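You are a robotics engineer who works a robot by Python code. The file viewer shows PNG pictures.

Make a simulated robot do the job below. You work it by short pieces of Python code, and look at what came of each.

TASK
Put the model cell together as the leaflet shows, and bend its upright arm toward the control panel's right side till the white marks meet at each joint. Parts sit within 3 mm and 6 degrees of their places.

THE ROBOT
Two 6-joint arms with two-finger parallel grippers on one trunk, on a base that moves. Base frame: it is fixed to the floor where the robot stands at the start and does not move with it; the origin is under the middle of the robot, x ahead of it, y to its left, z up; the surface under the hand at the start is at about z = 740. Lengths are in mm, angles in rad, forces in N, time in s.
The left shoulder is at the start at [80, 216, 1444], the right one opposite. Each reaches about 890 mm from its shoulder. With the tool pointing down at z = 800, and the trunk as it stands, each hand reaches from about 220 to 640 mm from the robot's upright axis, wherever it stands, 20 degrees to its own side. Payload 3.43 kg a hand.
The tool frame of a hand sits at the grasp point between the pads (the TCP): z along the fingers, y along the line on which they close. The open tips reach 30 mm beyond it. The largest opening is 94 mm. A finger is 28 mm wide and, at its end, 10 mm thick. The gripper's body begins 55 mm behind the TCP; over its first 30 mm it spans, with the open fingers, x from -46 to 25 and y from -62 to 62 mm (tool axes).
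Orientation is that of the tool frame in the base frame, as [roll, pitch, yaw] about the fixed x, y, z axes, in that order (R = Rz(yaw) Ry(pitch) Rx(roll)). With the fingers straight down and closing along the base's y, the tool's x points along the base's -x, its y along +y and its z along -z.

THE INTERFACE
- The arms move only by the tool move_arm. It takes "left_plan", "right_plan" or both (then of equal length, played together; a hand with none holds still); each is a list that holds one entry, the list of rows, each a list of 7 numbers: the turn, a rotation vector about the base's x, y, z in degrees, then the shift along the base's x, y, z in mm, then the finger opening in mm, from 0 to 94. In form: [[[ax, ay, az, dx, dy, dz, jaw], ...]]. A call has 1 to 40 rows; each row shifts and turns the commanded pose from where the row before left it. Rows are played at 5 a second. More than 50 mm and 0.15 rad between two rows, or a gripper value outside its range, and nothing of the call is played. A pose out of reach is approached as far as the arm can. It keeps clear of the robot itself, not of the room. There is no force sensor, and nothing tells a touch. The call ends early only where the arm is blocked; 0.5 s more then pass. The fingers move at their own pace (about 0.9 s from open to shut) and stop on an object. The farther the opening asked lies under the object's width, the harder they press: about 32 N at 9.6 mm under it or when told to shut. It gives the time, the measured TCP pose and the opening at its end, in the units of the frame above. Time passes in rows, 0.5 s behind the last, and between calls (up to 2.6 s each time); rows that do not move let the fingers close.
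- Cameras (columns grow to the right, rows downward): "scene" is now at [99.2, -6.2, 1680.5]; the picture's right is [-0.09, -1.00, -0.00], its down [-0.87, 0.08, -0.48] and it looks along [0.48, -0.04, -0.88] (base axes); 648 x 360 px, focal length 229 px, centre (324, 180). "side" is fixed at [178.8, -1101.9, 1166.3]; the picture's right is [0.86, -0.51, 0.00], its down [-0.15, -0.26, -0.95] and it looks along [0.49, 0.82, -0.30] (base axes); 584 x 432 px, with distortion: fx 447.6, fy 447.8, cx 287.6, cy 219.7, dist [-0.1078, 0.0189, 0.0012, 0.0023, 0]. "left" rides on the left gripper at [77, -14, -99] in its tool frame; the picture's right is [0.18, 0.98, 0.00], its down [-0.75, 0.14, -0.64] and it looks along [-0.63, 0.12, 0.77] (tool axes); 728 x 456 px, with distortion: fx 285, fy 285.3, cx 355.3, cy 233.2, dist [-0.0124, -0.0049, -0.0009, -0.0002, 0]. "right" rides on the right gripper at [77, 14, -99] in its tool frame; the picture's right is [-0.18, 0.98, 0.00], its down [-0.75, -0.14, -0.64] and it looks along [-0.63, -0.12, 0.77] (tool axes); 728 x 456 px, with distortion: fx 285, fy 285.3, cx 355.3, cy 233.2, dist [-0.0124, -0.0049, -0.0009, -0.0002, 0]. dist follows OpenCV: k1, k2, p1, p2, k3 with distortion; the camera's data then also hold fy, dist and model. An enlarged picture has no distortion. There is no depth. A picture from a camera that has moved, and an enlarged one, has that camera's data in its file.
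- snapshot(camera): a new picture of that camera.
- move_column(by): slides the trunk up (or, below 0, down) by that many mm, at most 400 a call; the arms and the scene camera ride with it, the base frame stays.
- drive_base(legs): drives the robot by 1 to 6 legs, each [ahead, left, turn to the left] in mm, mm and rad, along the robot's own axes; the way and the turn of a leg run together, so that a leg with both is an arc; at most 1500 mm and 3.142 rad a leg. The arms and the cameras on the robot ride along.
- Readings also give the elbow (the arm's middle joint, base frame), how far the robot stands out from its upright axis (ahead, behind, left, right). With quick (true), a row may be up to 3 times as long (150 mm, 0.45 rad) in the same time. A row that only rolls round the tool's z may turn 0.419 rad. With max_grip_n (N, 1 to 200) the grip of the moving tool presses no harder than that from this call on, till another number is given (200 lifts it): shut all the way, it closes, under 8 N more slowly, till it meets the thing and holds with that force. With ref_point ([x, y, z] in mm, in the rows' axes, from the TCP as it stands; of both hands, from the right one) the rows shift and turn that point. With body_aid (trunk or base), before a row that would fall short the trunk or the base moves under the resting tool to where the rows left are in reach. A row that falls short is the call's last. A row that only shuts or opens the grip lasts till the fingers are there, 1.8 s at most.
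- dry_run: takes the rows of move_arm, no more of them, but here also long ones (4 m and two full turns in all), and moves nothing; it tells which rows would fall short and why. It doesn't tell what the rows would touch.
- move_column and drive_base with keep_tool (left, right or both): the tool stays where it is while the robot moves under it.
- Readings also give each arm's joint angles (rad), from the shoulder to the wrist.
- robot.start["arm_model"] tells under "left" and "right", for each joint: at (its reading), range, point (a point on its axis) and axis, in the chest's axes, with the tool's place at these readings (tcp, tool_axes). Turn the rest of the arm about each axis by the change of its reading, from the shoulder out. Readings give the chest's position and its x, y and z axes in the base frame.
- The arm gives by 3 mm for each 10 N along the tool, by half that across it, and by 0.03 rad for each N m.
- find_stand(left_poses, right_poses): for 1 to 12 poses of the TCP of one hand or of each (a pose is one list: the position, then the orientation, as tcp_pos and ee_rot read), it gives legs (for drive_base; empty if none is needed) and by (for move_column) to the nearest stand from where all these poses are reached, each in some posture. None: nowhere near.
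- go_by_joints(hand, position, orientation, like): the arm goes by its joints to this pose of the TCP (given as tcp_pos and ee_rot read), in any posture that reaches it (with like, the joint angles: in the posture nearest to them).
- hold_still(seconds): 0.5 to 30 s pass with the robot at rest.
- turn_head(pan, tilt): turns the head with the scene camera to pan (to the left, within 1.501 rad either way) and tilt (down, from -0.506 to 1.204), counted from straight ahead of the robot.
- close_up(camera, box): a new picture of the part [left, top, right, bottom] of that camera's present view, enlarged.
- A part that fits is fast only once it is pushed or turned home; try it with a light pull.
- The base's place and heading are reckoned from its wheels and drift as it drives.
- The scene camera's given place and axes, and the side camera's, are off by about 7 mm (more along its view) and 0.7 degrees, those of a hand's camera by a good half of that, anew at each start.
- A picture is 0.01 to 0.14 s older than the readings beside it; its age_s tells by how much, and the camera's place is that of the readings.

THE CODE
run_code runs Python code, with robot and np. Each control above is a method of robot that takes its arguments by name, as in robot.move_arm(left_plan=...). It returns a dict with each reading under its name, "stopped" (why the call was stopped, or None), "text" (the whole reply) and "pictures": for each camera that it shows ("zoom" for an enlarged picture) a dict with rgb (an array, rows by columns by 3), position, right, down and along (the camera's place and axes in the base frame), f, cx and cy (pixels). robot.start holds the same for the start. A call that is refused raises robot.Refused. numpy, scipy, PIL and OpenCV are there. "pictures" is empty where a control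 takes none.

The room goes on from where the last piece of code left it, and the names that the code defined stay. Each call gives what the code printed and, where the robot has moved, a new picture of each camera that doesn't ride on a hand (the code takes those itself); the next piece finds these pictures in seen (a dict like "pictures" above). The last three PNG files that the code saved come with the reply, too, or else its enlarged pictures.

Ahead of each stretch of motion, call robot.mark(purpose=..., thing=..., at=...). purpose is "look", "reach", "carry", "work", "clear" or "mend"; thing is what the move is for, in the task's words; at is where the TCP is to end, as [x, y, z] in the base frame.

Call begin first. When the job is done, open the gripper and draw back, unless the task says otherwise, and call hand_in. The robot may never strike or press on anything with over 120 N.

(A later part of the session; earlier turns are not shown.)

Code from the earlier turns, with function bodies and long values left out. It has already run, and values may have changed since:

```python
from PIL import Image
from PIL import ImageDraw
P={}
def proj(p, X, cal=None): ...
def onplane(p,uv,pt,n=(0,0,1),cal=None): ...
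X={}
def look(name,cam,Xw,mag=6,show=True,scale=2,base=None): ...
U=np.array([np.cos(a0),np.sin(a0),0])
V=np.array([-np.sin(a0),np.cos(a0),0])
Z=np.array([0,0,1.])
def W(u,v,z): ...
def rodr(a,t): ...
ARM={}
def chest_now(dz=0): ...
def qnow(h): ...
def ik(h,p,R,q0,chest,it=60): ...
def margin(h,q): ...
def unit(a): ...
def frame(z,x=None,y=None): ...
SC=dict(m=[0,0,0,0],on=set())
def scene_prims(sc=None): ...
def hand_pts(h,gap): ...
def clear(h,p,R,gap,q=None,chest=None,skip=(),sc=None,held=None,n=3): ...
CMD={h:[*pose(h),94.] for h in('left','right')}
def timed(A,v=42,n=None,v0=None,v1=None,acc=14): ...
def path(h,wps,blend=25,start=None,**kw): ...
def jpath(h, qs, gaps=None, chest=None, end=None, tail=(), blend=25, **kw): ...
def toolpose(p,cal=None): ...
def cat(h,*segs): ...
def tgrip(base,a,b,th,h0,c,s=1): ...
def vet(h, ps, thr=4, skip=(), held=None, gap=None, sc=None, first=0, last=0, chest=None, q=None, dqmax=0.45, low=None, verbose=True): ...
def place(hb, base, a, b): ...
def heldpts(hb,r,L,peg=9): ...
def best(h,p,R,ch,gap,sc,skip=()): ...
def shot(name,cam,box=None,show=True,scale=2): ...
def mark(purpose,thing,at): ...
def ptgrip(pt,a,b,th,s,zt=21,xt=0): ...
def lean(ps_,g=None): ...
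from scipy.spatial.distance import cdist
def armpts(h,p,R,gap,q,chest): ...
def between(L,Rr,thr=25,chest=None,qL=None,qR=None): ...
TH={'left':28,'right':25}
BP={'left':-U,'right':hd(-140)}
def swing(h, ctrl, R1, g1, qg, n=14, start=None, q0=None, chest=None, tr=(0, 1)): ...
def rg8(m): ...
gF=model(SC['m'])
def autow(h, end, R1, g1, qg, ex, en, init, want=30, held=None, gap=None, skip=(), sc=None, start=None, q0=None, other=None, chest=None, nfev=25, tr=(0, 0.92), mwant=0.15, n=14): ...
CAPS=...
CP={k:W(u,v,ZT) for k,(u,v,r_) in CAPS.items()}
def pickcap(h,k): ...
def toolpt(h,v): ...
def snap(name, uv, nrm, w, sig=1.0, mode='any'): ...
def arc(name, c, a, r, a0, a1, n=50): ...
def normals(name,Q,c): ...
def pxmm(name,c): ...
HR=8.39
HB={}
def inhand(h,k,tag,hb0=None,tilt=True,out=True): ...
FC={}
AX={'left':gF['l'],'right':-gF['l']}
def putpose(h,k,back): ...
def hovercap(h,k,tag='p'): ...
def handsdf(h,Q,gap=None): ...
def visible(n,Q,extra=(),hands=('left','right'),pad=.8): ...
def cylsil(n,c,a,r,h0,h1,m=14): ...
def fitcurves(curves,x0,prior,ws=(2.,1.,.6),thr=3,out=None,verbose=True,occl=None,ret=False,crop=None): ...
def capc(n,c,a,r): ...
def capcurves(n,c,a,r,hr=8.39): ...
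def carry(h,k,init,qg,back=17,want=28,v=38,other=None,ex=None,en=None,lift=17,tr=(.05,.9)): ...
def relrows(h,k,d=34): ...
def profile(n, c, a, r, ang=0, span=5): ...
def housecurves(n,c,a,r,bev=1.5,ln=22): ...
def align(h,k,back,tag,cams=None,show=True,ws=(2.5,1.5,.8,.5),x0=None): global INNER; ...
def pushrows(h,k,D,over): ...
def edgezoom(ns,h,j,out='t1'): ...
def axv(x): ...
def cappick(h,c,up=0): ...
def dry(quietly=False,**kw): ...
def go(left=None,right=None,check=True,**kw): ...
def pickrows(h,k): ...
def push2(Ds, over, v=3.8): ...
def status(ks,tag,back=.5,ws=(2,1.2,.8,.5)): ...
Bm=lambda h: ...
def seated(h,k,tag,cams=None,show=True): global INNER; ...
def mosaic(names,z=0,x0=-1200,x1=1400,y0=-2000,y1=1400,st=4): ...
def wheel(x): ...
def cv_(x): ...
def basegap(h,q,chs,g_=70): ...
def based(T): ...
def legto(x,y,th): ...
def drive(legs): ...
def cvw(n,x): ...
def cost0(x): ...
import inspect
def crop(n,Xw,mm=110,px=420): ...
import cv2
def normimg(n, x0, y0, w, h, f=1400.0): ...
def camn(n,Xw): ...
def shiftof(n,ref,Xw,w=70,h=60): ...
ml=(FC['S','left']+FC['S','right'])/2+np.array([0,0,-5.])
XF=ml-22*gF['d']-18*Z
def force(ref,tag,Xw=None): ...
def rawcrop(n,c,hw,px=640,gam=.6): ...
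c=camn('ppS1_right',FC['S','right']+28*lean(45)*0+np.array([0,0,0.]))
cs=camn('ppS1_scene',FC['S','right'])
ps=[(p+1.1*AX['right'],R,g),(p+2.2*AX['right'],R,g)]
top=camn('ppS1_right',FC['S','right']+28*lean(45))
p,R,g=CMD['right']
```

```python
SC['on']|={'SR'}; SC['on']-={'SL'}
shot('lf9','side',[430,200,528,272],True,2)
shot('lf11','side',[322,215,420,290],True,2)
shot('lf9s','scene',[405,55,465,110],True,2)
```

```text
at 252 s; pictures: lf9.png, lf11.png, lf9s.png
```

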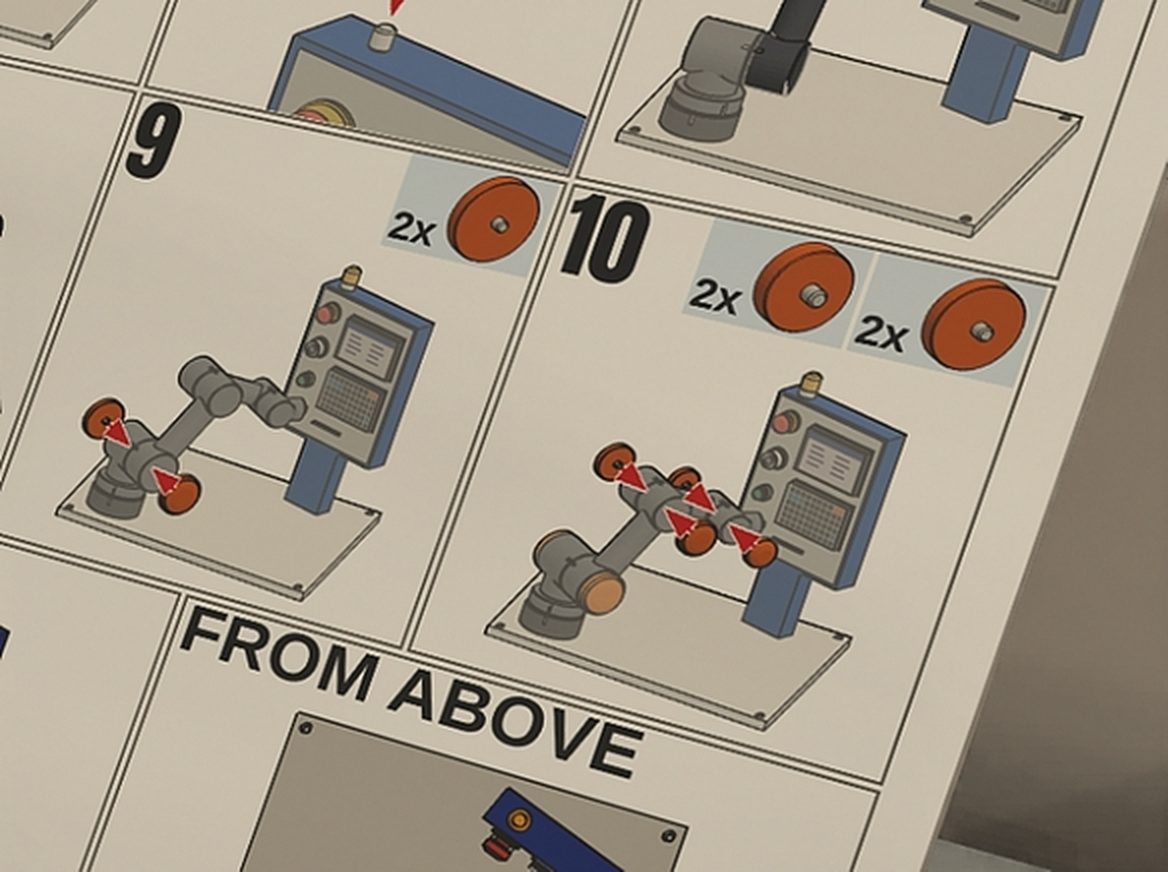

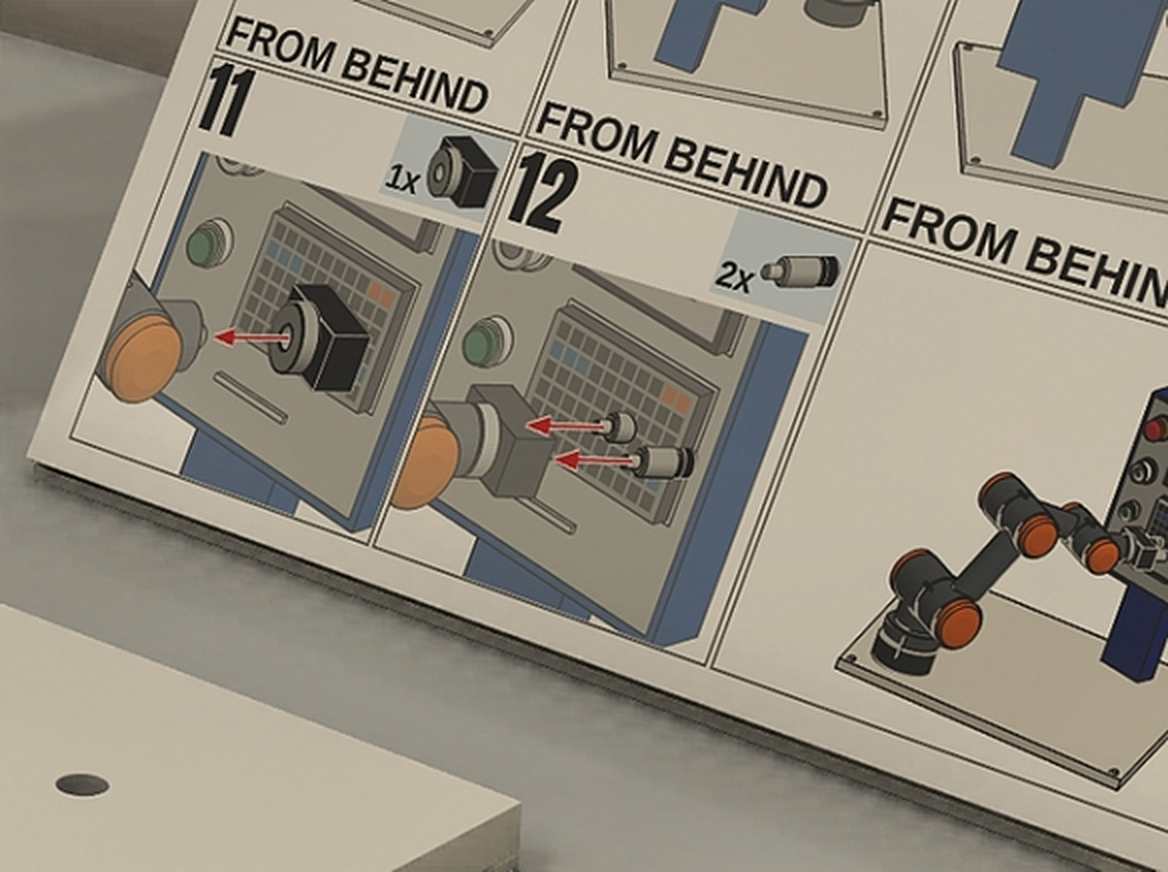

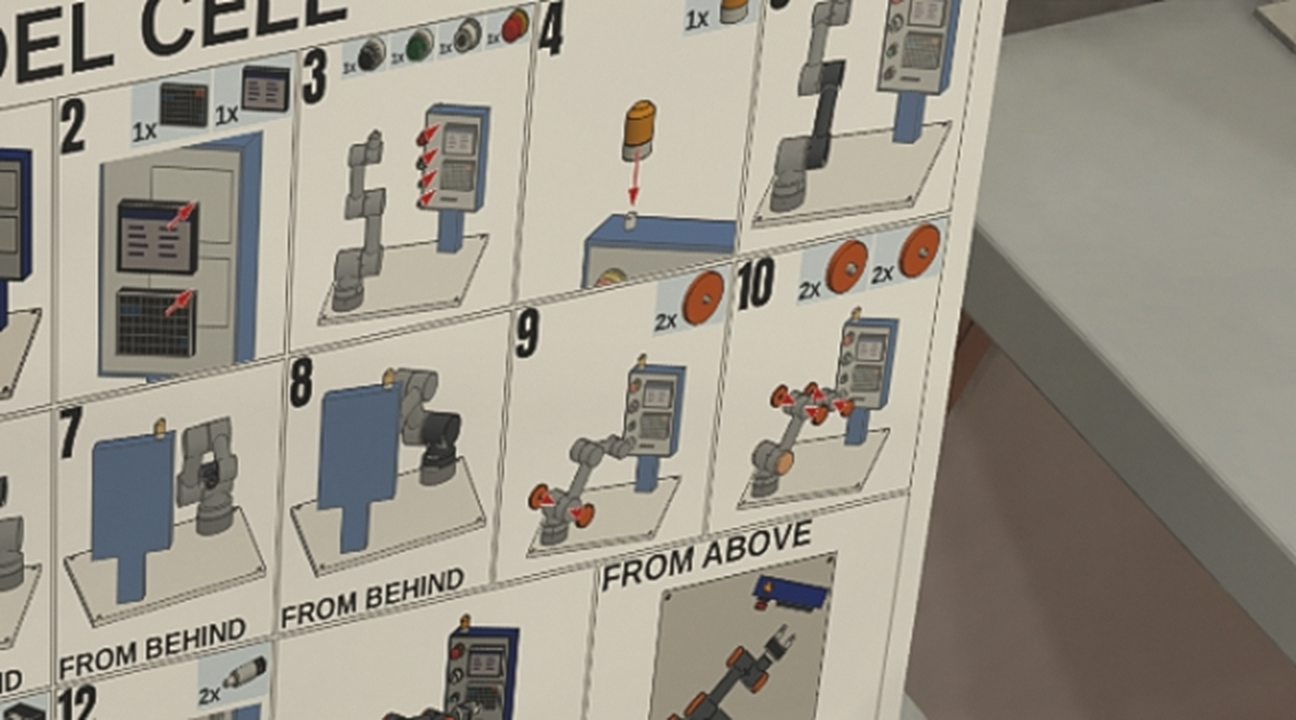

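```python
def pix2(n,uv,z): return onplane(P[n],np.array(uv,float)*P[n]['scale'],z)
pts={'bolt':X['sFL'],'basemark':ml-36*gF['d']*0+np.zeros(3),'Lhous':FC['S','left']-12*AX['left']+28*Z,'tube':FC['S','right']-26*AX['right']+28*Z+12*gF['d'],'marks':XF}
for ref,n in(('hv2S1_scene','ppS1_scene'),('hv2S1_scene','pqS1_scene'),('aS1_scene','bS1_scene'),('aS2_scene','bS2_scene'),('aS2_scene','cS2_scene')):
    o=[]
    for k in('bolt','tube','marks'):
        try: s,cc,_,_=shiftof(n,ref,pts[k],44 if k!='marks' else 90,44 if k!='marks' else 90); o.append((k,(s/1400*900).round(2).tolist(),round(cc,3)))
        except Exception as e: o.append((k,None))
    print(n,o)
print(CP,CAPS,TH,BP); print(FC,AX)
print(list(scene_prims().keys()))
```

```text
ppS1_scene [('bolt', [-1.340000033378601, -0.4099999964237213], 0.981), ('tube', [-2.390000104904175, -1.0700000524520874], 0.986), ('marks', [-1.7599999904632568, -0.4699999988079071], 0.985)]
pqS1_scene [('bolt', [1.2400000095367432, 0.07000000029802322], 0.986), ('tube', [1.4900000095367432, -0.10000000149011612], 0.937), ('marks', [1.3899999856948853, 0.14000000059604645], 0.988)]
bS1_scene [('bolt', [-0.9200000166893005, -0.20000000298023224], 0.948), ('tube', [-1.4700000286102295, -0.3100000023841858], 0.933), ('marks', [-1.090000033378601, -0.27000001072883606], 0.982)]
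bS2_scene [('bolt', [2.25, 7.71999979019165], 0.892), ('tube', [2.2300000190734863, 0.4699999988079071], 0.928), ('marks', [2.0199999809265137, 0.6600000262260437], 0.991)]
cS2_scene [('bolt', [-5.989999771118164, 7.730000019073486], 0.874), ('tube', [-1.0199999809265137, -0.3100000023841858], 0.873), ('marks', [-0.7900000214576721, -0.0], 0.991)]
{'S1': array([ 389.9 , -212.78,  749.05]), 'S2': array([531.32, 289.69, 752.7 ]), 'E1': array([469.39, 187.5 , 752.7 ]), 'E2': array([448.9 , 268.96, 752.7 ]), 'W1': array([386.99, 166.77, 752.7 ]), 'W2': array([366.5 , 248.24, 752.7 ])} {'S1': (193.85, 139.9, 28), 'S2': (193.85, 223.9, 28), 'E1': (108.87, 139.9, 24), 'E2': (108.87, 223.9, 24), 'W1': (23.9, 139.9, 19), 'W2': (23.9, 223.9, 19)} {'left': 28, 'right': 25} {'left': array([-0.97, -0.24, -0.  ]), 'right': array([-0.97, -0.24, -0.  ])}
{('S', 'right'): array([417.3 , -72.37, 839.78]), ('S', 'left'): array([471.63,  16.32, 839.78]), ('E', 'right'): array([ 472.18, -105.98,  947.02]), ('E', 'left'): array([517.1 , -32.65, 947.02]), ('W', 'right'): array([ 565.64, -147.99,  920.85]), ('W', 'left'): array([602.72, -87.44, 920.85])} {'left': array([ 0.52,  0.85, -0.  ]), 'right': array([-0.52, -0.85,  0.  ])}
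['table', 'plate', 'btray', 'ctray', 'ptray', 'panel', 'post', 'leaf', 'wall', 'mbase', 'msh', 'mup', 'mel', 'mfo', 'mwr', 'mfl', 'mpeg', 'screen', 'keypad', 'bred', 'bsil', 'bgrn', 'bblk', 'pin1', 'pin2', 'block', 'beacon', 'E1', 'E2', 'W1', 'W2']
at 252 s; pictures: none, as the robot has not moved
```

```python
B_=np.array([gF['d'],Z,AX['right']])
def capintool(n,hb,r_=27.95):
    t,R=toolpose(P[n]); ax=lambda x:rodr([0,1,0],np.radians(x[3]))@rodr(unit(np.cross([0,1,0],hb[1])),np.radians(x[4]))@hb[1]
    x=fitcurves(lambda x:capcurves(n,t+R@(hb[0]+x[:3]),R@ax(x),r_,HR),np.zeros(5),lambda x:[x[3]*30,x[4]*30],verbose=False,ws=(3,2,1,.6)); return B_@R@x[:3]
for n in['hv2S1_right','ppS1_right','pqS1_right','prS1_right','ptS1_right','pu_right']: print(n,'cap against tool d,z,axial',capintool(n,HB['right']).round(2))
look('pv1','right',FC['S','right']+28*lean(45),6,False); look('pv2','right',FC['S','right']+28*lean(-30),6,False); look('pv3','right',FC['S','right']+28*lean(115),6,False)
look('pv4','side',FC['S','right'],6,False); look('pv5','scene',FC['S','right'],6,False)
Image.fromarray(np.vstack([np.hstack([rawcrop(n,camn(n,FC['S','right']+28*lean(a)),.06,560) for n,a in(('pv2',-30),('pv1',45),('pv3',115))]),np.hstack([rawcrop('pv4',camn('pv4',FC['S','right']),.045,560),rawcrop('pv5',camn('pv5',FC['S','right']),.04,560),rawcrop('kS2_scene',camn('kS2_scene',FC['S','left']),.04,560)])])).save('hist.png')
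Image.fromarray(np.hstack([crop('rface',FC['S','right'],40,700),crop('fr',FC['S','right'],40,700)])).save('hist2.png')
```

```text
hv2S1_right cap against tool d,z,axial [-0.04  0.02  0.01]
ppS1_right cap against tool d,z,axial [-0.37  0.6   0.82]
pqS1_right cap against tool d,z,axial [-0.19  0.35  0.51]
prS1_right cap against tool d,z,axial [-0.27  0.11  0.93]
ptS1_right cap against tool d,z,axial [-0.06 -0.08 -0.12]
pu_right cap against tool d,z,axial [-0.86 -0.88 -1.03]
at 252 s; pictures: hist.png, hist2.png
```

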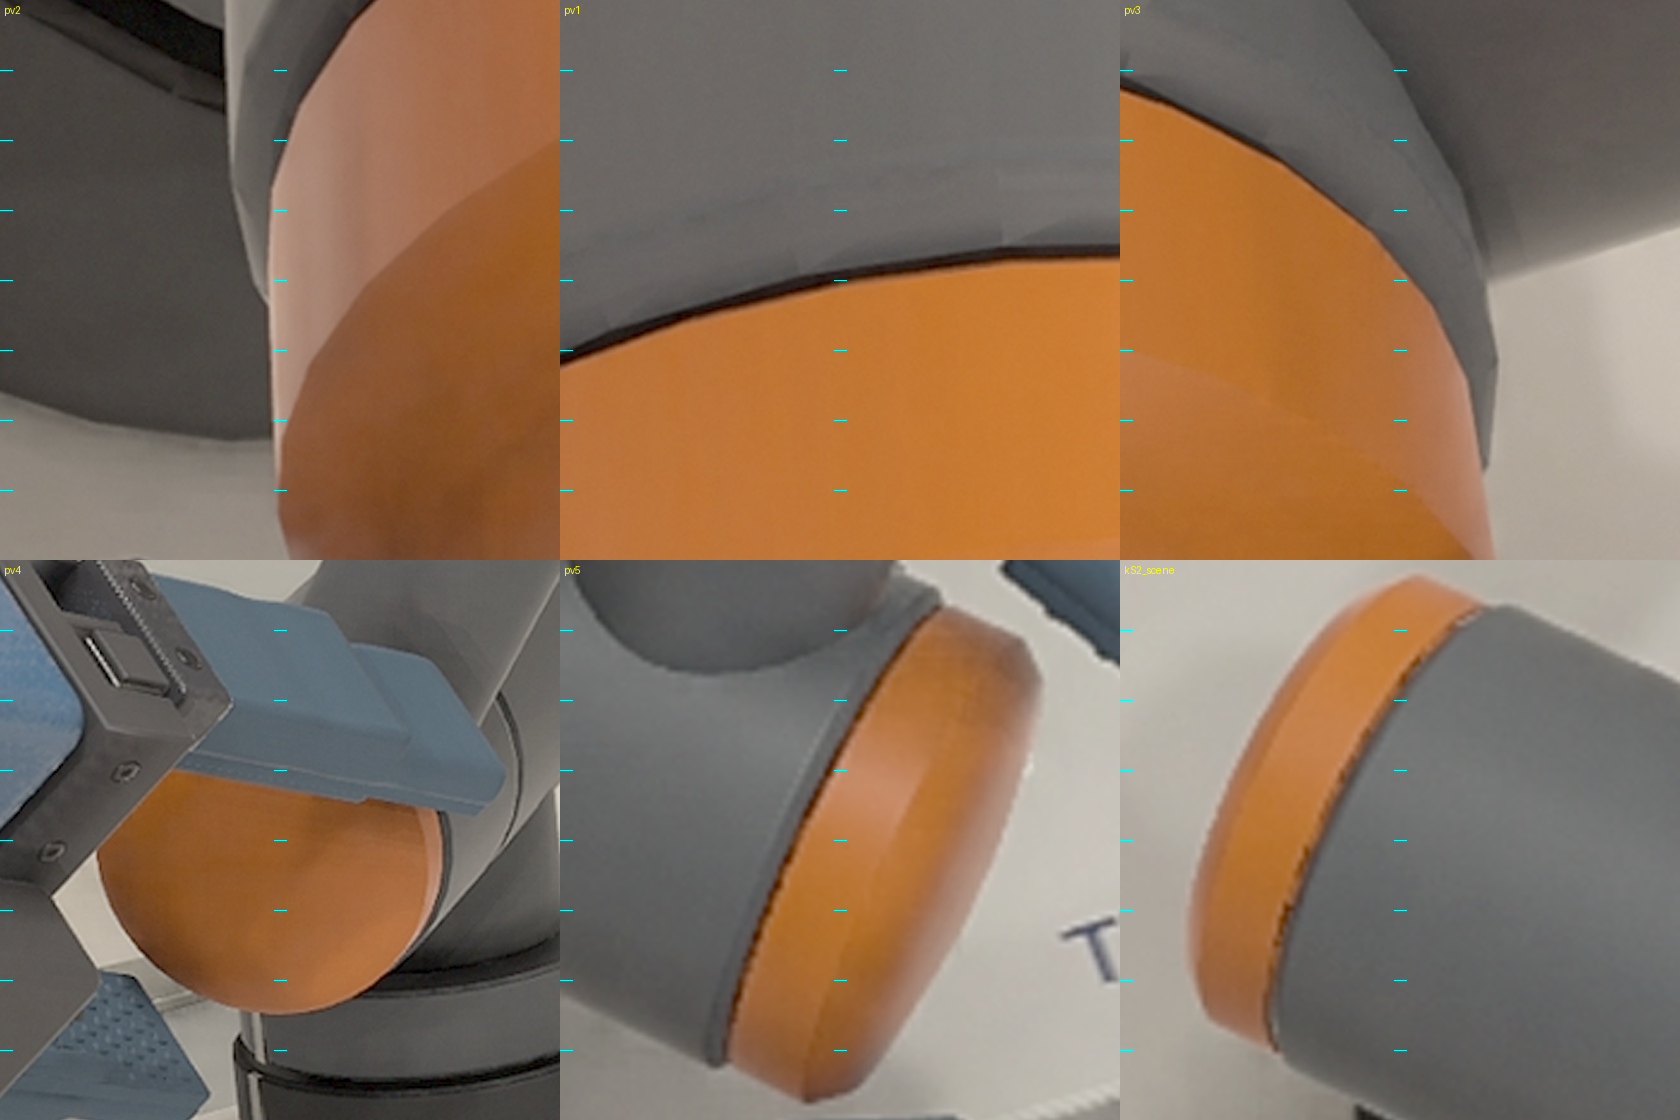

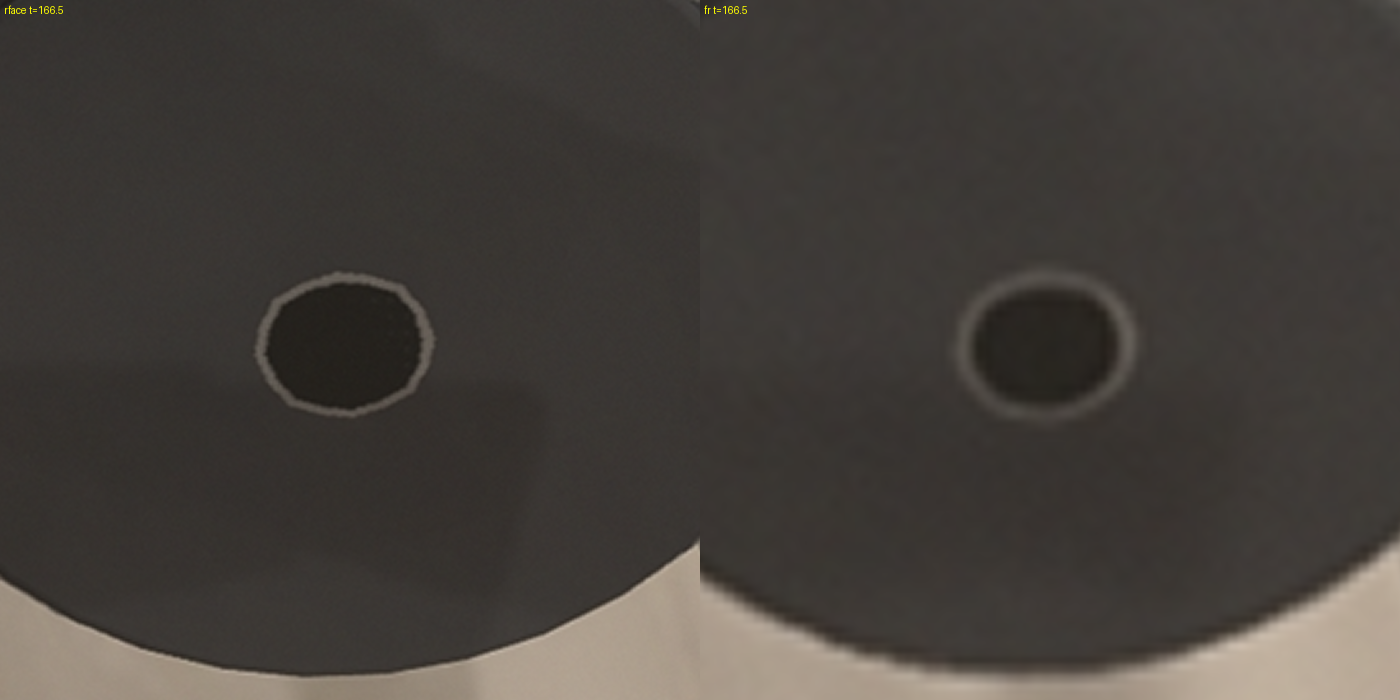

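```python
c0=np.array([565.,118,755]); look('u_sc','scene',c0,6,False); look('u_sd','side',c0,6,False)
uv=[]
for n in('u_sc','u_sd'):
    im=P[n]['rgb'].astype(float); m=(im[...,0]>1.7*im[...,1])&(im[...,0]>90); lab,k=__import__('scipy.ndimage',fromlist=['x']).label(m); c=proj(P[n],c0)/P[n]['scale']
    cs_=[np.argwhere(lab==i).mean(0)[::-1] for i in range(1,k+1) if (lab==i).sum()>800]; cc=min(cs_,key=lambda a:np.linalg.norm(a-c)); print(n,c,cc); uv.append(cc)
c0=pix2('u_sc',uv[0],752); c0[2]=755; print(c0)
def cv(x):
    a=unit(Z+[np.radians(x[3]),np.radians(x[4]),0]); c=c0+x[:3]
    return [('u_sc',arc('u_sc',c,a,27.95,100,260,40),c,'any',1),('u_sc',arc('u_sc',c-HR*a,a,27.95,-70,70,40),c-HR*a,'any',1),('u_sd',arc('u_sd',c+x[5:8],a,27.95,0,360,70),c+x[5:8],'any',1)]
xu=fitcurves(cv,np.zeros(8),lambda x:np.r_[x[5:8]*.3,x[3:5]*.02],ws=(4,3,2,1,.6),out=['u_sc','u_sd'])
CU=c0+xu[:3]; AU=unit(Z+[np.radians(xu[3]),np.radians(xu[4]),0]); print(CU,AU,'u,v',(CU-W(0,0,0))@U,(CU-W(0,0,0))@V)
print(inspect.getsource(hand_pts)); print(ARM['right']['rng'],ARM['left']['rng']); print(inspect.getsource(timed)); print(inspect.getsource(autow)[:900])
```

```text
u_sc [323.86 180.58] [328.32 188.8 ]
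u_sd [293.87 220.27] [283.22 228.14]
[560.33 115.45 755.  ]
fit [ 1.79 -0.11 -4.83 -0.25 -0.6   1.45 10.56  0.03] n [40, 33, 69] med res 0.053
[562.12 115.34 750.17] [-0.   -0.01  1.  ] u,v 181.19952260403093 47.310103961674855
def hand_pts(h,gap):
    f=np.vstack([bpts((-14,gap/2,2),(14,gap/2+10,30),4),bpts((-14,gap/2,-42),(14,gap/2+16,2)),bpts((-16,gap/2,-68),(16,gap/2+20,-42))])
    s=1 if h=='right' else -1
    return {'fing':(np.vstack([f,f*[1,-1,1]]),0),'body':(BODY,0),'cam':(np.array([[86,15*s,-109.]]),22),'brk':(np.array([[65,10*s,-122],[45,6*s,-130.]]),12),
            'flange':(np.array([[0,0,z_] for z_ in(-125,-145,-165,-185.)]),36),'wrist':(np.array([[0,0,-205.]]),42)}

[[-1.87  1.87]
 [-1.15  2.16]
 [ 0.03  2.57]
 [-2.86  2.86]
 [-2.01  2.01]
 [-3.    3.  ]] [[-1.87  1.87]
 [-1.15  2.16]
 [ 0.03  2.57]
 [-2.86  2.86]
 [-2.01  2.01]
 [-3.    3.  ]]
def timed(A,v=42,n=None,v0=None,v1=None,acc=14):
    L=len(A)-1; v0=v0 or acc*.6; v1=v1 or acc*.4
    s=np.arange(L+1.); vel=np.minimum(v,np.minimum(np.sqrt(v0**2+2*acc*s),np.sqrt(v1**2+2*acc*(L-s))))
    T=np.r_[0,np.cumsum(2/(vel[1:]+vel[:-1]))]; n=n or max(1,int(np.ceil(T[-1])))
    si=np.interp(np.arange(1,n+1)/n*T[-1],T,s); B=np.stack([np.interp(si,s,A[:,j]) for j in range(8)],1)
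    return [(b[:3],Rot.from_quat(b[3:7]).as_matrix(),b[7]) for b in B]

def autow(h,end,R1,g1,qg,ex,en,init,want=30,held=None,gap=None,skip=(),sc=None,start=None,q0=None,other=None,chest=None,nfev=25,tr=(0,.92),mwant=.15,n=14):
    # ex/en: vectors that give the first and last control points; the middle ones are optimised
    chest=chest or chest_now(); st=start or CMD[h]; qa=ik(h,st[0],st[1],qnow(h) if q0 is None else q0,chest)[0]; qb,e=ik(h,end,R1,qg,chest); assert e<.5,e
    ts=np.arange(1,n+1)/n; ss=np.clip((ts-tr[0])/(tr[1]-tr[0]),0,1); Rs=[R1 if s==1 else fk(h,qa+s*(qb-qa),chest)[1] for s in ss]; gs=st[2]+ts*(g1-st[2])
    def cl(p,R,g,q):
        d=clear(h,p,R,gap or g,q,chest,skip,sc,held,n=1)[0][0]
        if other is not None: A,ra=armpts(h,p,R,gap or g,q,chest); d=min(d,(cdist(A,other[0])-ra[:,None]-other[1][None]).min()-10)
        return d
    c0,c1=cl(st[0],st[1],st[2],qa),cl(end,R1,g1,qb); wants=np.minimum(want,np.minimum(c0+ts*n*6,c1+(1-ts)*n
at 252 s; pictures: f_u_sc.png
```

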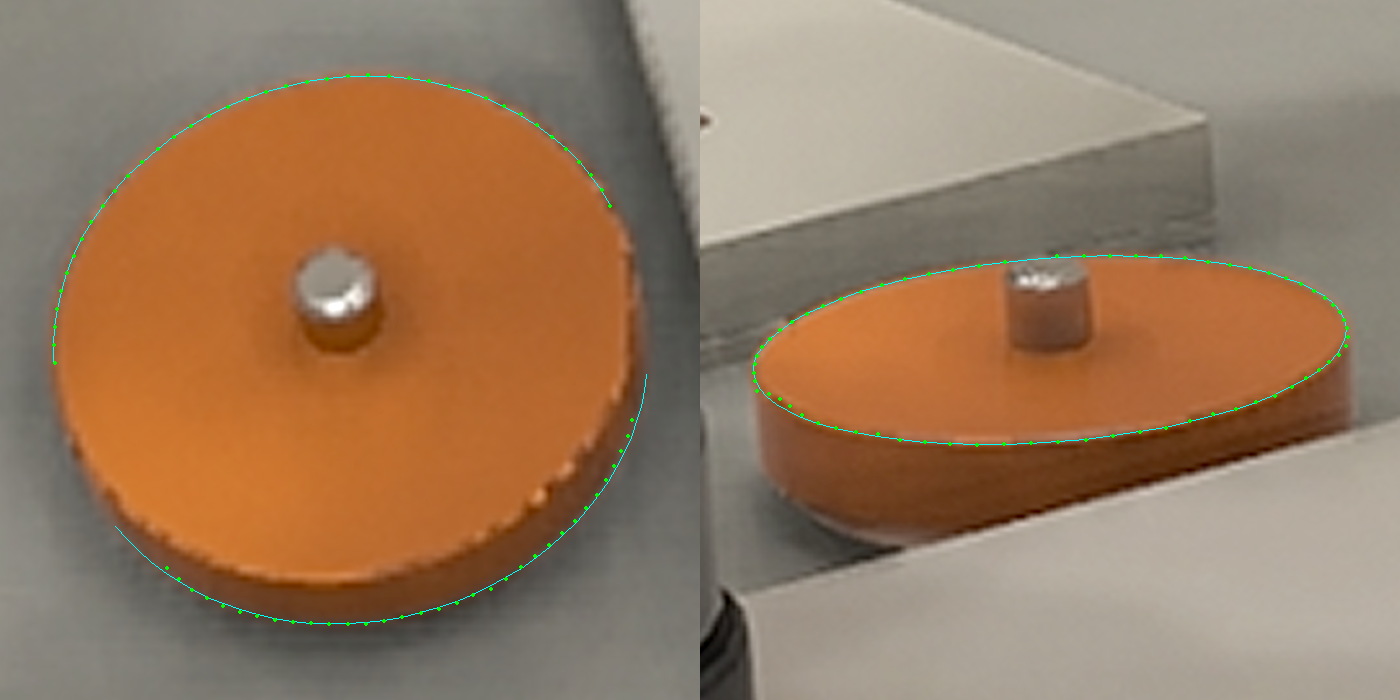

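```python
xu=fitcurves(cv,np.zeros(8),lambda x:np.r_[np.repeat(x[5:8]*.3,10),x[3:5]*.02],ws=(4,3,2,1,.6))
CU=c0+xu[:3]; print(CU)
ch=chest_now(); sc0={'m':SC['m'],'on':SC['on']}
for nm,b in(('-V',-V),('+V',V)):
    for th in(0,15,30):
        for s in(1,-1):
            p,R=ptgrip(CU-4*Z,Z,b,th,s,zt=23); print(nm,th,s,best('right',p,R,ch,72,sc0))
for th in(15,30):
    for s in(1,-1):
        for yaw in(0,30,60):
            b=rodr(Z,np.radians(yaw))@-U; p,R=ptgrip(CU-4*Z,Z,b,th,s,zt=23); print('-U',yaw,th,s,best('right',p,R,ch,72,sc0))
p,R=putpose('left','S2',15); print(p,best('left',p,R,ch,56,sc0),ik('left',p,R,[0,0,1.7,1.4,-1.65,.2],ch))
```

```text
fit [-0.3  -0.7  -1.24 -0.04 -0.37  0.07  0.05  0.17] n [40, 33, 69] med res 0.058
[560.03 114.75 753.76]
-V 0 1 (np.float64(0.56), [-0.6, 0.7, 0.7, 0.0, -1.4, -1.2], (35.1, 'fore', 'mel'))
-V 0 -1 (np.float64(0.57), [-0.6, 0.7, 0.7, 0.0, -1.4, 1.9], (35.1, 'fore', 'mel'))
-V 15 1 (np.float64(0.59), [-0.5, 0.6, 0.8, 0.3, -1.4, -1.3], (-11.2, 'fore', 'mel'))
-V 15 -1 (np.float64(0.59), [-0.5, 0.6, 0.8, 0.3, -1.4, 1.8], (-11.3, 'fore', 'mel'))
-V 30 1 (np.float64(0.64), [-0.4, 0.6, 0.8, 0.5, -1.4, -1.5], (-54.5, 'fore', 'mel'))
-V 30 -1 (np.float64(0.64), [-0.4, 0.6, 0.8, 0.5, -1.4, 1.7], (-54.6, 'fore', 'mel'))
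+V 0 1 (np.float64(0.57), [-0.6, 0.7, 0.7, 0.0, -1.4, 1.9], (35.1, 'fore', 'mel'))
+V 0 -1 (np.float64(0.56), [-0.6, 0.7, 0.7, 0.0, -1.4, -1.2], (35.1, 'fore', 'mel'))
+V 15 1 None
+V 15 -1 None
+V 30 1 None
+V 30 -1 None
-U 0 15 1 (np.float64(0.66), [-0.6, 0.5, 1.1, -0.1, -1.4, 0.4], (44.9, 'fore', 'mel'))
-U 30 15 1 (np.float64(0.67), [-0.6, 0.5, 1.1, 0.0, -1.3, -0.2], (-1.7, 'cam', 'msh'))
-U 60 15 1 (np.float64(0.63), [-0.5, 0.5, 1.0, 0.2, -1.4, -0.8], (-2.6, 'cam', 'msh'))
-U 0 15 -1 (np.float64(0.29), [-0.6, 0.5, 1.1, -0.1, -1.4, -2.7], (44.7, 'fore', 'mel'))
-U 30 15 -1 (np.float64(0.03), [-0.6, 0.5, 1.1, 0.0, -1.3, 3.0], (19.0, 'fore', 'mel'))
-U 60 15 -1 (np.float64(0.62), [-0.5, 0.5, 1.0, 0.2, -1.4, 2.4], (-2.5, 'fore', 'mel'))
-U 0 30 1 (np.float64(0.86), [-0.7, 0.3, 1.3, -0.2, -1.1, 0.5], (28.9, 'body', 'msh'))
-U 30 30 1 (np.float64(0.9), [-0.6, 0.3, 1.3, 0.1, -1.1, -0.2], (-19.0, 'cam', 'msh'))
-U 60 30 1 (np.float64(0.78), [-0.4, 0.4, 1.2, 0.4, -1.2, -0.9], (-37.2, 'fore', 'mel'))
-U 0 30 -1 (np.float64(0.37), [-0.7, 0.3, 1.3, -0.2, -1.1, -2.6], (28.9, 'body', 'msh'))
-U 30 30 -1 (np.float64(0.07), [-0.6, 0.3, 1.3, 0.1, -1.1, 2.9], (8.7, 'fore', 'mel'))
-U 60 30 -1 (np.float64(0.75), [-0.4, 0.4, 1.2, 0.4, -1.2, 2.3], (-37.3, 'fore', 'mel'))
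[492.88  62.62 842.28] (np.float64(0.25), [0.1, 0.3, 1.2, 1.4, -1.8, 0.2], (33.5, 'body', 'E1')) (array([ 0.1 ,  0.26,  1.17,  1.36, -1.76,  0.16]), np.float64(9.174589081339946e-06))
at 252 s; pictures: none, as the robot has not moved
```

```python
CU[2]=754.2
pP,RP=ptgrip(CU-4*Z,Z,-V,0,-1,zt=25); qP=ik('right',pP,RP,[-.6,.7,.7,0,-1.4,1.9],ch)[0]; print(pP,qP)
HBR=(RP.T@(CU-pP),RP.T@(-Z)); print(HBR)     # flat-face centre and dome direction in the right tool
pl0,Rl0=tgrip(np.zeros(3),Z,-U,28,2.,3,1); HBL=(Rl0.T@(-pl0),Rl0.T@Z); print(HBL,HB['left'])
qS=qnow('right'); qL0=qnow('left'); qLput=ik('left',*putpose('left','S2',15),[0,0,1.7,1.4,-1.65,.2],ch)[0]
def hposes(x):
    H=x[:3]; a=np.array([np.cos(x[3])*np.cos(x[4]),np.sin(x[3])*np.cos(x[4]),np.sin(x[4])]); e1=unit(np.cross(Z,a)); e2=np.cross(a,e1)   # e1 ~ toward the robot, e2 ~ up
    b=np.cos(x[5])*e1+np.sin(x[5])*e2; xr=-np.sin(x[5])*e1+np.cos(x[5])*e2
    Rr=frame(a,x=xr); pr=H-Rr@HBR[0]; pl,Rl=place(HBL,H,a,b); return (pr,Rr),(pl,Rl),a,b
def hc(x,v=False):
    (pr,Rr),(pl,Rl),a,b=hposes(x); qr,er=ik('right',pr,Rr,[-.2,0,1.9,.9,-.8,1.9],ch,25); ql,el=ik('left',pl,Rl,[0,0,1.9,1.3,-1.5,.2],ch,25)
    m=min(margin('right',qr).min(),margin('left',ql).min()); w=np.array([2,2,1.5,1,1,.5]); n_=lambda d:np.linalg.norm(d*w)
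    cl=min(clear('right',pr,Rr,56,qr,ch,(),sc0,n=1)[0][0],clear('left',pl,Rl,68,ql,ch,(),sc0,n=1)[0][0])
    c=n_(qr-qP)+n_(qr-qS)+n_(ql-qL0)+n_(ql-qLput)+er+el+20*max(0,.3-m)+.1*max(0,50-cl)+5*max(0,.5-abs(qr[4]))
    if v: print(x.round(2),'qr',qr.round(2),'ql',ql.round(2),'m',round(m,2),'cl',cl,'cost',round(c,2))
    return c
from scipy.optimize import minimize
sca=np.array([100,100,100,1,1,1.])
for x0 in([430,80,1050,1.2,0,.4],[480,120,1020,1.0,-.3,.4]):
    s=minimize(lambda y:hc(y*sca),np.array(x0)/sca,method='Nelder-Mead',options=dict(maxfev=350,initial_simplex=np.array(x0)/sca+np.vstack([np.zeros(6),.3*np.eye(6)]))); hc(s.x*sca,True); xH=s.x*sca
```

```text
[560.03 114.75 775.2 ] [-0.59  0.73  0.72  0.   -1.45  1.94]
(array([ 0.,  0., 21.]), array([0., 0., 1.]))
(array([11.99,  0.  , 33.17]), array([-0.47, -0.  , -0.88])) (array([10.92,  0.04, 34.5 ]), array([-0.47, -0.  , -0.88]))
[ 545.27   75.45 1063.22    1.13   -0.03   -0.13] qr [-0.22  0.11  1.97  1.16 -1.    2.09] ql [ 0.19  0.38  1.51  1.71 -1.71  0.24] m 0.3 cl 50.0 cost 7.03
[ 545.52   88.22 1057.99    1.18   -0.1     0.05] qr [-0.24  0.16  1.95  1.11 -1.08  2.31] ql [ 0.22  0.35  1.55  1.68 -1.69  0.44] m 0.32 cl 50.5 cost 7.07
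at 252 s; pictures: none, as the robot has not moved
```

```python
for H in([520,130,1040],[530,110,1050],[500,150,1020]): hc(np.r_[H,1.2,-.1,.1],True)
h='right'; p,R,g=CMD[h]; print(p,g)
out_=path(h,[(p+22*AX[h],R,g)],v=14,v0=4,v1=14,acc=6); st=out_[-1]
oth=armpts('left',*CMD['left'],qnow('left'),ch)
w=autow(h,pP+28*Z,RP,72,qP,60*AX[h]+30*Z,110*Z,[[330,-120,1050],[520,120,1080]],want=32,start=st,other=oth,tr=(.03,.85),nfev=40,n=16)
psR=out_+path(h,w,blend=15,v=40,start=st,v0=14)
vet(h,psR,thr=3,first=2); between(None,psR); print(dry(right=psR))
```

```text
[ 520.   130.  1040.     1.2   -0.1    0.1] qr [-0.36  0.12  1.94  1.06 -0.98  2.36] ql [ 0.33  0.3   1.58  1.69 -1.78  0.47] m 0.22 cl 42.9 cost 9.38
[ 530.   110.  1050.     1.2   -0.1    0.1] qr [-0.3   0.14  1.95  1.08 -1.04  2.36] ql [ 0.28  0.32  1.59  1.67 -1.74  0.49] m 0.27 cl 44.3 cost 8.24
[ 500.   150.  1020.     1.2   -0.1    0.1] qr [-0.43  0.08  1.93  1.04 -0.9   2.34] ql [ 0.38  0.26  1.58  1.69 -1.84  0.43] m 0.16 cl 45.7 cost 10.36
[ 393.92 -103.5   845.  ] 68.0
autow [ 286.  -11. 1016.  446.  135.  863.] viol 2.7 len 457.0
right 18 rows; ik err 0.0 margin 0.14 min|j6| 0.61 max dq 0.25 q end [-0.59  0.7   0.86  0.   -1.56  1.94] [(4.3, 0, ('fing', 'msh')), (12.0, 0, ('fing', 'mup')), (31.5, 17, ('fing', 'plate')), (33.2, 17, ('fing', 'table'))]
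between arms 116 at row 12
every row is in reach
True
at 252 s; pictures: scene, side
```

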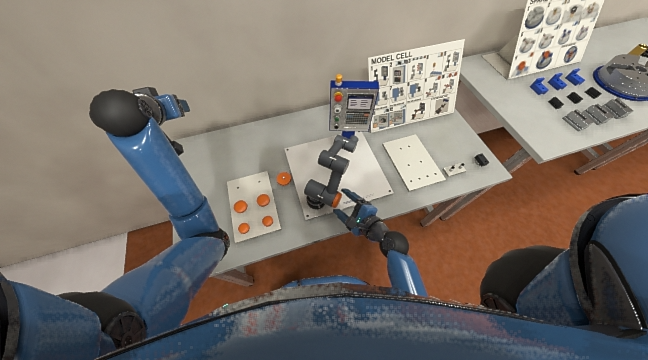

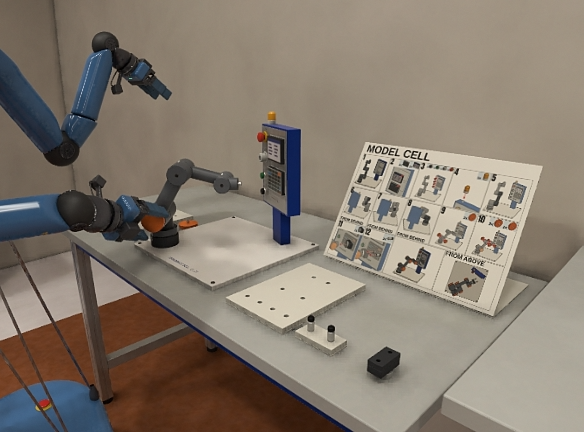

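```python
print([clear('right',p,R,g,None,ch,(),sc0,n=1)[0] for p,R,g in psR])
mark('mend','large orange cap',pP); go(right=psR,max_grip_n=200)
n='ru_S2'; look(n,'right',CU,3.5,False)
def cv2_(x):
    a=unit(Z+[np.radians(x[3]),np.radians(x[4]),0]); c=CU+x[:3]
    return [(n,arc(n,c,a,27.95,0,360,70),c,'any',1),(n,arc(n,c-HR*a,a,27.95,-60,60,30),c-HR*a,'any',1)]
xx=fitcurves(cv2_,np.zeros(5),lambda x:np.r_[x[3:5]*.3,x[2]*.1],ws=(4,3,2,1,.6),out=[n]); t,R=toolpose(P[n]); print('true tool',t-xx[:3],'CMD',CMD['right'][0])
```

```text
[(4.3, 'fing', 'msh'), (5.4, 'fing', 'msh'), (13.8, 'fing', 'msh'), (25.3, 'fing', 'msh'), (29.3, 'fing', 'msh'), (28.8, 'fing', 'msh'), (28.2, 'fing', 'mup'), (32.0, 'fing', 'mup'), (44.4, 'fing', 'msh'), (41.0, 'fing', 'msh'), (39.3, 'fing', 'msh'), (37.0, 'body', 'mel'), (46.4, 'fing', 'msh'), (53.1, 'fing', 'msh'), (66.2, 'fing', 'msh'), (61.7, 'fing', 'plate'), (40.8, 'fing', 'plate'), (31.5, 'fing', 'plate')]
left [ 556.9  343.5 1127.7] err [-0.1   0.32 -1.75] [0.01 0.13 0.04] gap 60.7 q [ 0.24  0.42  2.31 -0.01 -1.87  0.  ]
right [559.1 114.5 804.4] err [-0.93 -0.25  1.2 ] [ 0.2  -0.1   0.07] gap 71.9 q [-0.59  0.7   0.88  0.   -1.57  1.95]
chest [2.6, -8.7, 1300.1] t 255.8 stopped None
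fit [ 0.92  1.21 -1.3  -0.05  0.01] n [68, 30] med res 0.035
true tool [559.25 115.41 805.76] CMD [560.03 114.75 803.2 ]
at 256 s; pictures: scene, side, f_ru_S2.png
```

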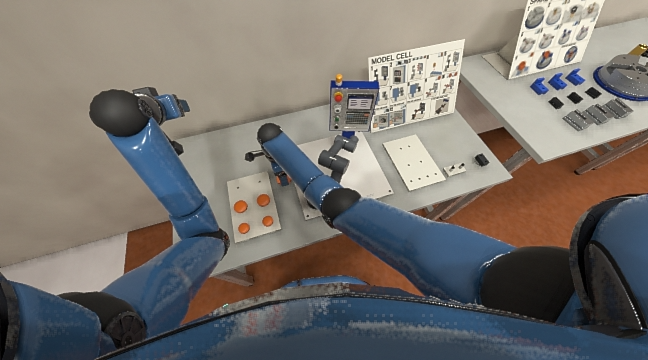

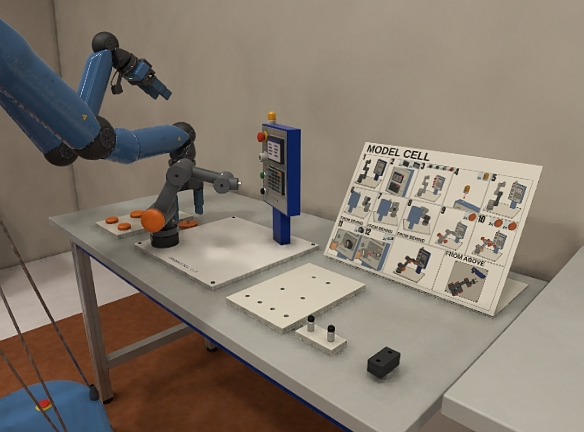

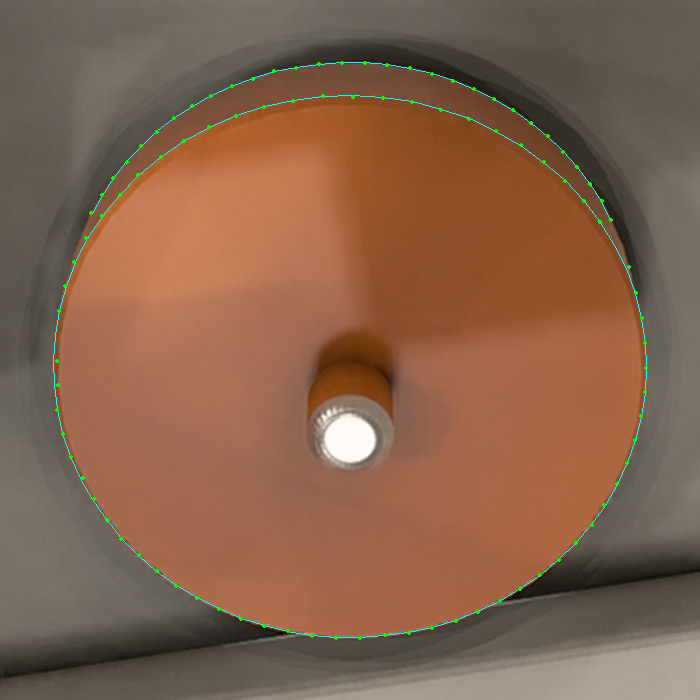

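```python
h='right'; CMD[h][0]=t-xx[:3]
pp=pP+.8*Z
ps=cat(h,([(pp,RP,68)],dict(v=11,v1=3,acc=6)),68,45); vet(h,ps[:-1],thr=2); go(right=ps)
xH=np.array([545,85,1062,1.15,-.06,0.]); hc(xH,True)
(pr,Rr),(pl,Rl),aH,bH=hposes(xH)
p,R,g=CMD[h]; up=path(h,[(p+20*Z,R,g)],v=9,v0=4,v1=10,acc=5); st=up[-1]
heldR=heldpts((HBR[0]+[0,0,.8],HBR[1]),28,13)
w=autow(h,pr,Rr,g,[-.22,.11,1.97,1.16,-1,2.1],110*Z,-30*Z+20*aH,[[550,140,960],[540,120,1030]],want=40,start=st,held=heldR,gap=56,tr=(.1,.97),other=armpts('left',*CMD['left'],qnow('left'),ch))
psR=up+path(h,w,blend=15,v=38,start=st,v0=10); vet(h,psR,thr=5,held=heldR,gap=56,first=3,low=-3)
wl=swing('left',[CMD['left'][0]+[30,0,-10],pl+110*aH+20*Z,pl+22*aH],Rl,70,[.19,.38,1.51,1.71,-1.71,.24],tr=(0,.9))
psL=path('left',wl,blend=15,v=38); vet('left',psL,thr=20); print(len(psL),len(psR))
```

```text
right 5 rows; ik err 0.0 margin 0.45 min|j6| 1.46 max dq 0.05 q end [-0.59  0.73  0.73  0.   -1.46  1.94] [(6.0, 3, ('fing', 'table')), (21.2, 3, ('fing', 'plate')), (35.7, 3, ('fore', 'mel')), (40.6, 2, ('fing', 'ctray'))]
left [ 556.9  343.5 1127.7] err [-0.1   0.32 -1.75] [0.01 0.13 0.04] gap 60.7 q [ 0.24  0.42  2.31 -0.01 -1.87  0.  ]
right [560.5 115.9 773.4] err [ 0.47  1.15 -2.6 ] [0.05 0.05 0.07] gap 54.3 q [-0.59  0.73  0.71  0.   -1.45  1.94]
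chest [2.6, -8.8, 1300.1] t 257.7 stopped None
[ 545.     85.   1062.      1.15   -0.06    0.  ] qr [-0.24  0.14  1.97  1.12 -1.03  2.25] ql [ 0.21  0.37  1.54  1.68 -1.71  0.39] m 0.29 cl 51.0 cost 7.18
autow [555. 105. 948. 550.  94. 990.] viol 0.0 len 276.0
right 20 rows; ik err 0.0 margin 0.25 min|j6| 1.03 max dq 0.17 q end [-0.24  0.14  1.97  1.12 -1.03  2.25] [(6.3, 0, ('held', 'table')), (7.6, 0, ('held', 'plate')), (11.1, 0, ('fing', 'table')), (21.3, 0, ('fing', 'plate'))]
left 19 rows; ik err 0.0 margin 0.02 min|j6| 1.75 max dq 0.14 q end [ 0.25  0.41  1.48  1.69 -1.75  0.36] [(146.7, 18, ('fing', 'mel')), (160.9, 18, ('elbow', 'W2')), (163.2, 18, ('fing', 'mfo')), (167.9, 18, ('fore', 'W2'))]
19 20
at 258 s; pictures: scene, side
```

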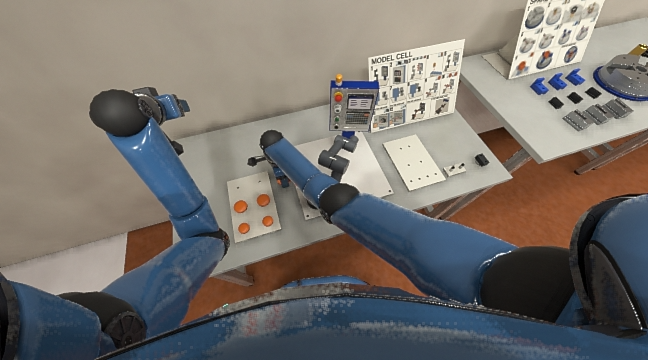

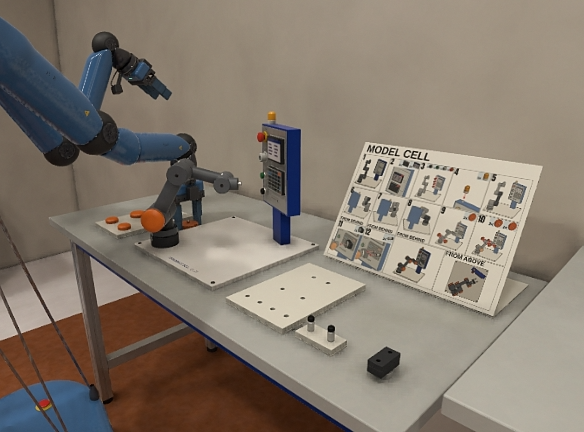

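```python
qa=ik('left',pl+60*aH,Rl,[.25,.41,1.48,1.69,-1.75,.36],ch)[0]; print(qa,margin('left',qa))
psL=jpath('left',[qa],gaps=[70],tail=[(pl+24*aH,Rl,70)],blend=25,v=38); vet('left',psL,thr=20)
psL=[tuple(CMD['left'])]*max(0,len(psR)+3-len(psL))+psL
qL,qR=qnow('left'),qnow('right'); ds=[]
for i in range(len(psL)):
    a=psL[i]; b=psR[min(i,len(psR)-1)]; qL,_=ik('left',a[0],a[1],qL,ch); qR,_=ik('right',b[0],b[1],qR,ch); A,ra=armpts('left',*a,qL,ch); B,rb=armpts('right',b[0],b[1],56,qR,ch); ds.append(round((cdist(A,B)-ra[:,None]-rb[None]).min()))
print(ds, dry(left=psL,right=psR))
if min(ds[:-4])>40 and min(ds)>12:
    mark('mend','large orange cap',pr); go(left=psL,right=psR)
    look('ho_l','left',xH[:3],2.5); look('ho_s','scene',xH[:3],3)
```

```text
[ 0.3   0.48  1.36  1.69 -1.81  0.32] [1.56 1.64 1.21 1.17 0.2  2.68]
left 19 rows; ik err 0.0 margin 0.14 min|j6| 1.75 max dq 0.11 q end [ 0.25  0.42  1.47  1.69 -1.75  0.36] [(148.6, 18, ('fing', 'mel')), (161.4, 18, ('elbow', 'W2')), (164.9, 18, ('fing', 'mfo')), (168.4, 18, ('fore', 'W2'))]
every row is in reach
[175, 174, 172, 162, 143, 117, 91, 75, 69, 73, 81, 86, 70, 55, 44, 38, 37, 41, 48, 56, 58, 44, 36] True
at 258 s; pictures: scene, side
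```

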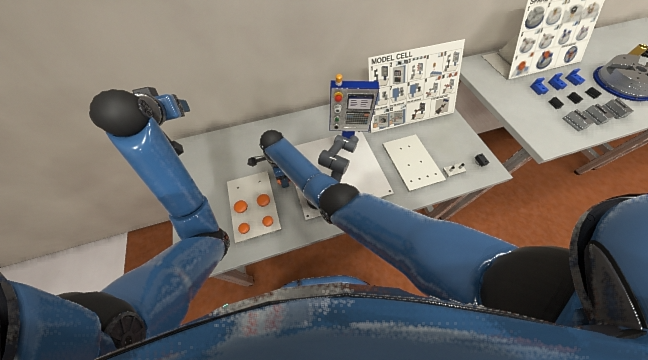

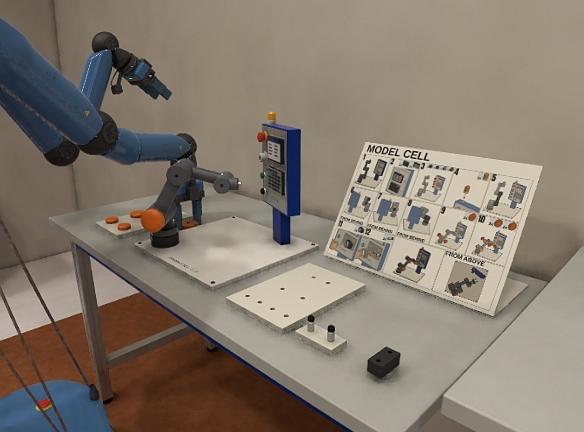

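```python
psL=[tuple(CMD['left'])]*2+psL
def gaps2(psL,psR,gl=None,gr=None):
    qL,qR=qnow('left'),qnow('right'); ds=[]; ch=chest_now(); psL=psL or [tuple(CMD['left'])]; psR=psR or [tuple(CMD['right'])]
    for i in range(max(len(psL),len(psR))):
        a=psL[min(i,len(psL)-1)]; b=psR[min(i,len(psR)-1)]; qL,_=ik('left',a[0],a[1],qL,ch); qR,_=ik('right',b[0],b[1],qR,ch); A,ra=armpts('left',a[0],a[1],gl or a[2],qL,ch); B,rb=armpts('right',b[0],b[1],gr or b[2],qR,ch); ds.append(round((cdist(A,B)-ra[:,None]-rb[None]).min()))
    return ds
ds=gaps2(psL,psR,None,56); print(ds); assert min(ds)>33
mark('mend','large orange cap',pr); go(left=psL,right=psR)
look('ho_l','left',xH[:3],2.5); look('ho_s','scene',xH[:3],3)
```

```text
[175, 174, 172, 162, 149, 144, 129, 113, 99, 94, 97, 105, 90, 71, 56, 46, 41, 41, 45, 48, 50, 56, 58, 44, 36]
left [ 564.5  139.9 1056.4] err [ 0.03 -0.82 -2.07] [-0.07  0.33 -0.12] gap 69.7 q [ 0.25  0.41  1.48  1.69 -1.75  0.37]
right [ 538.2   64.  1061. ] err [ 1.76 -1.87 -2.26] [ 0.17 -0.21 -0.01] gap 54.3 q [-0.24  0.13  1.96  1.13 -1.02  2.24]
chest [2.5, -8.9, 1300.1] t 263.5 stopped None
at 264 s; pictures: scene, side, ho_l.png, ho_s.png
```

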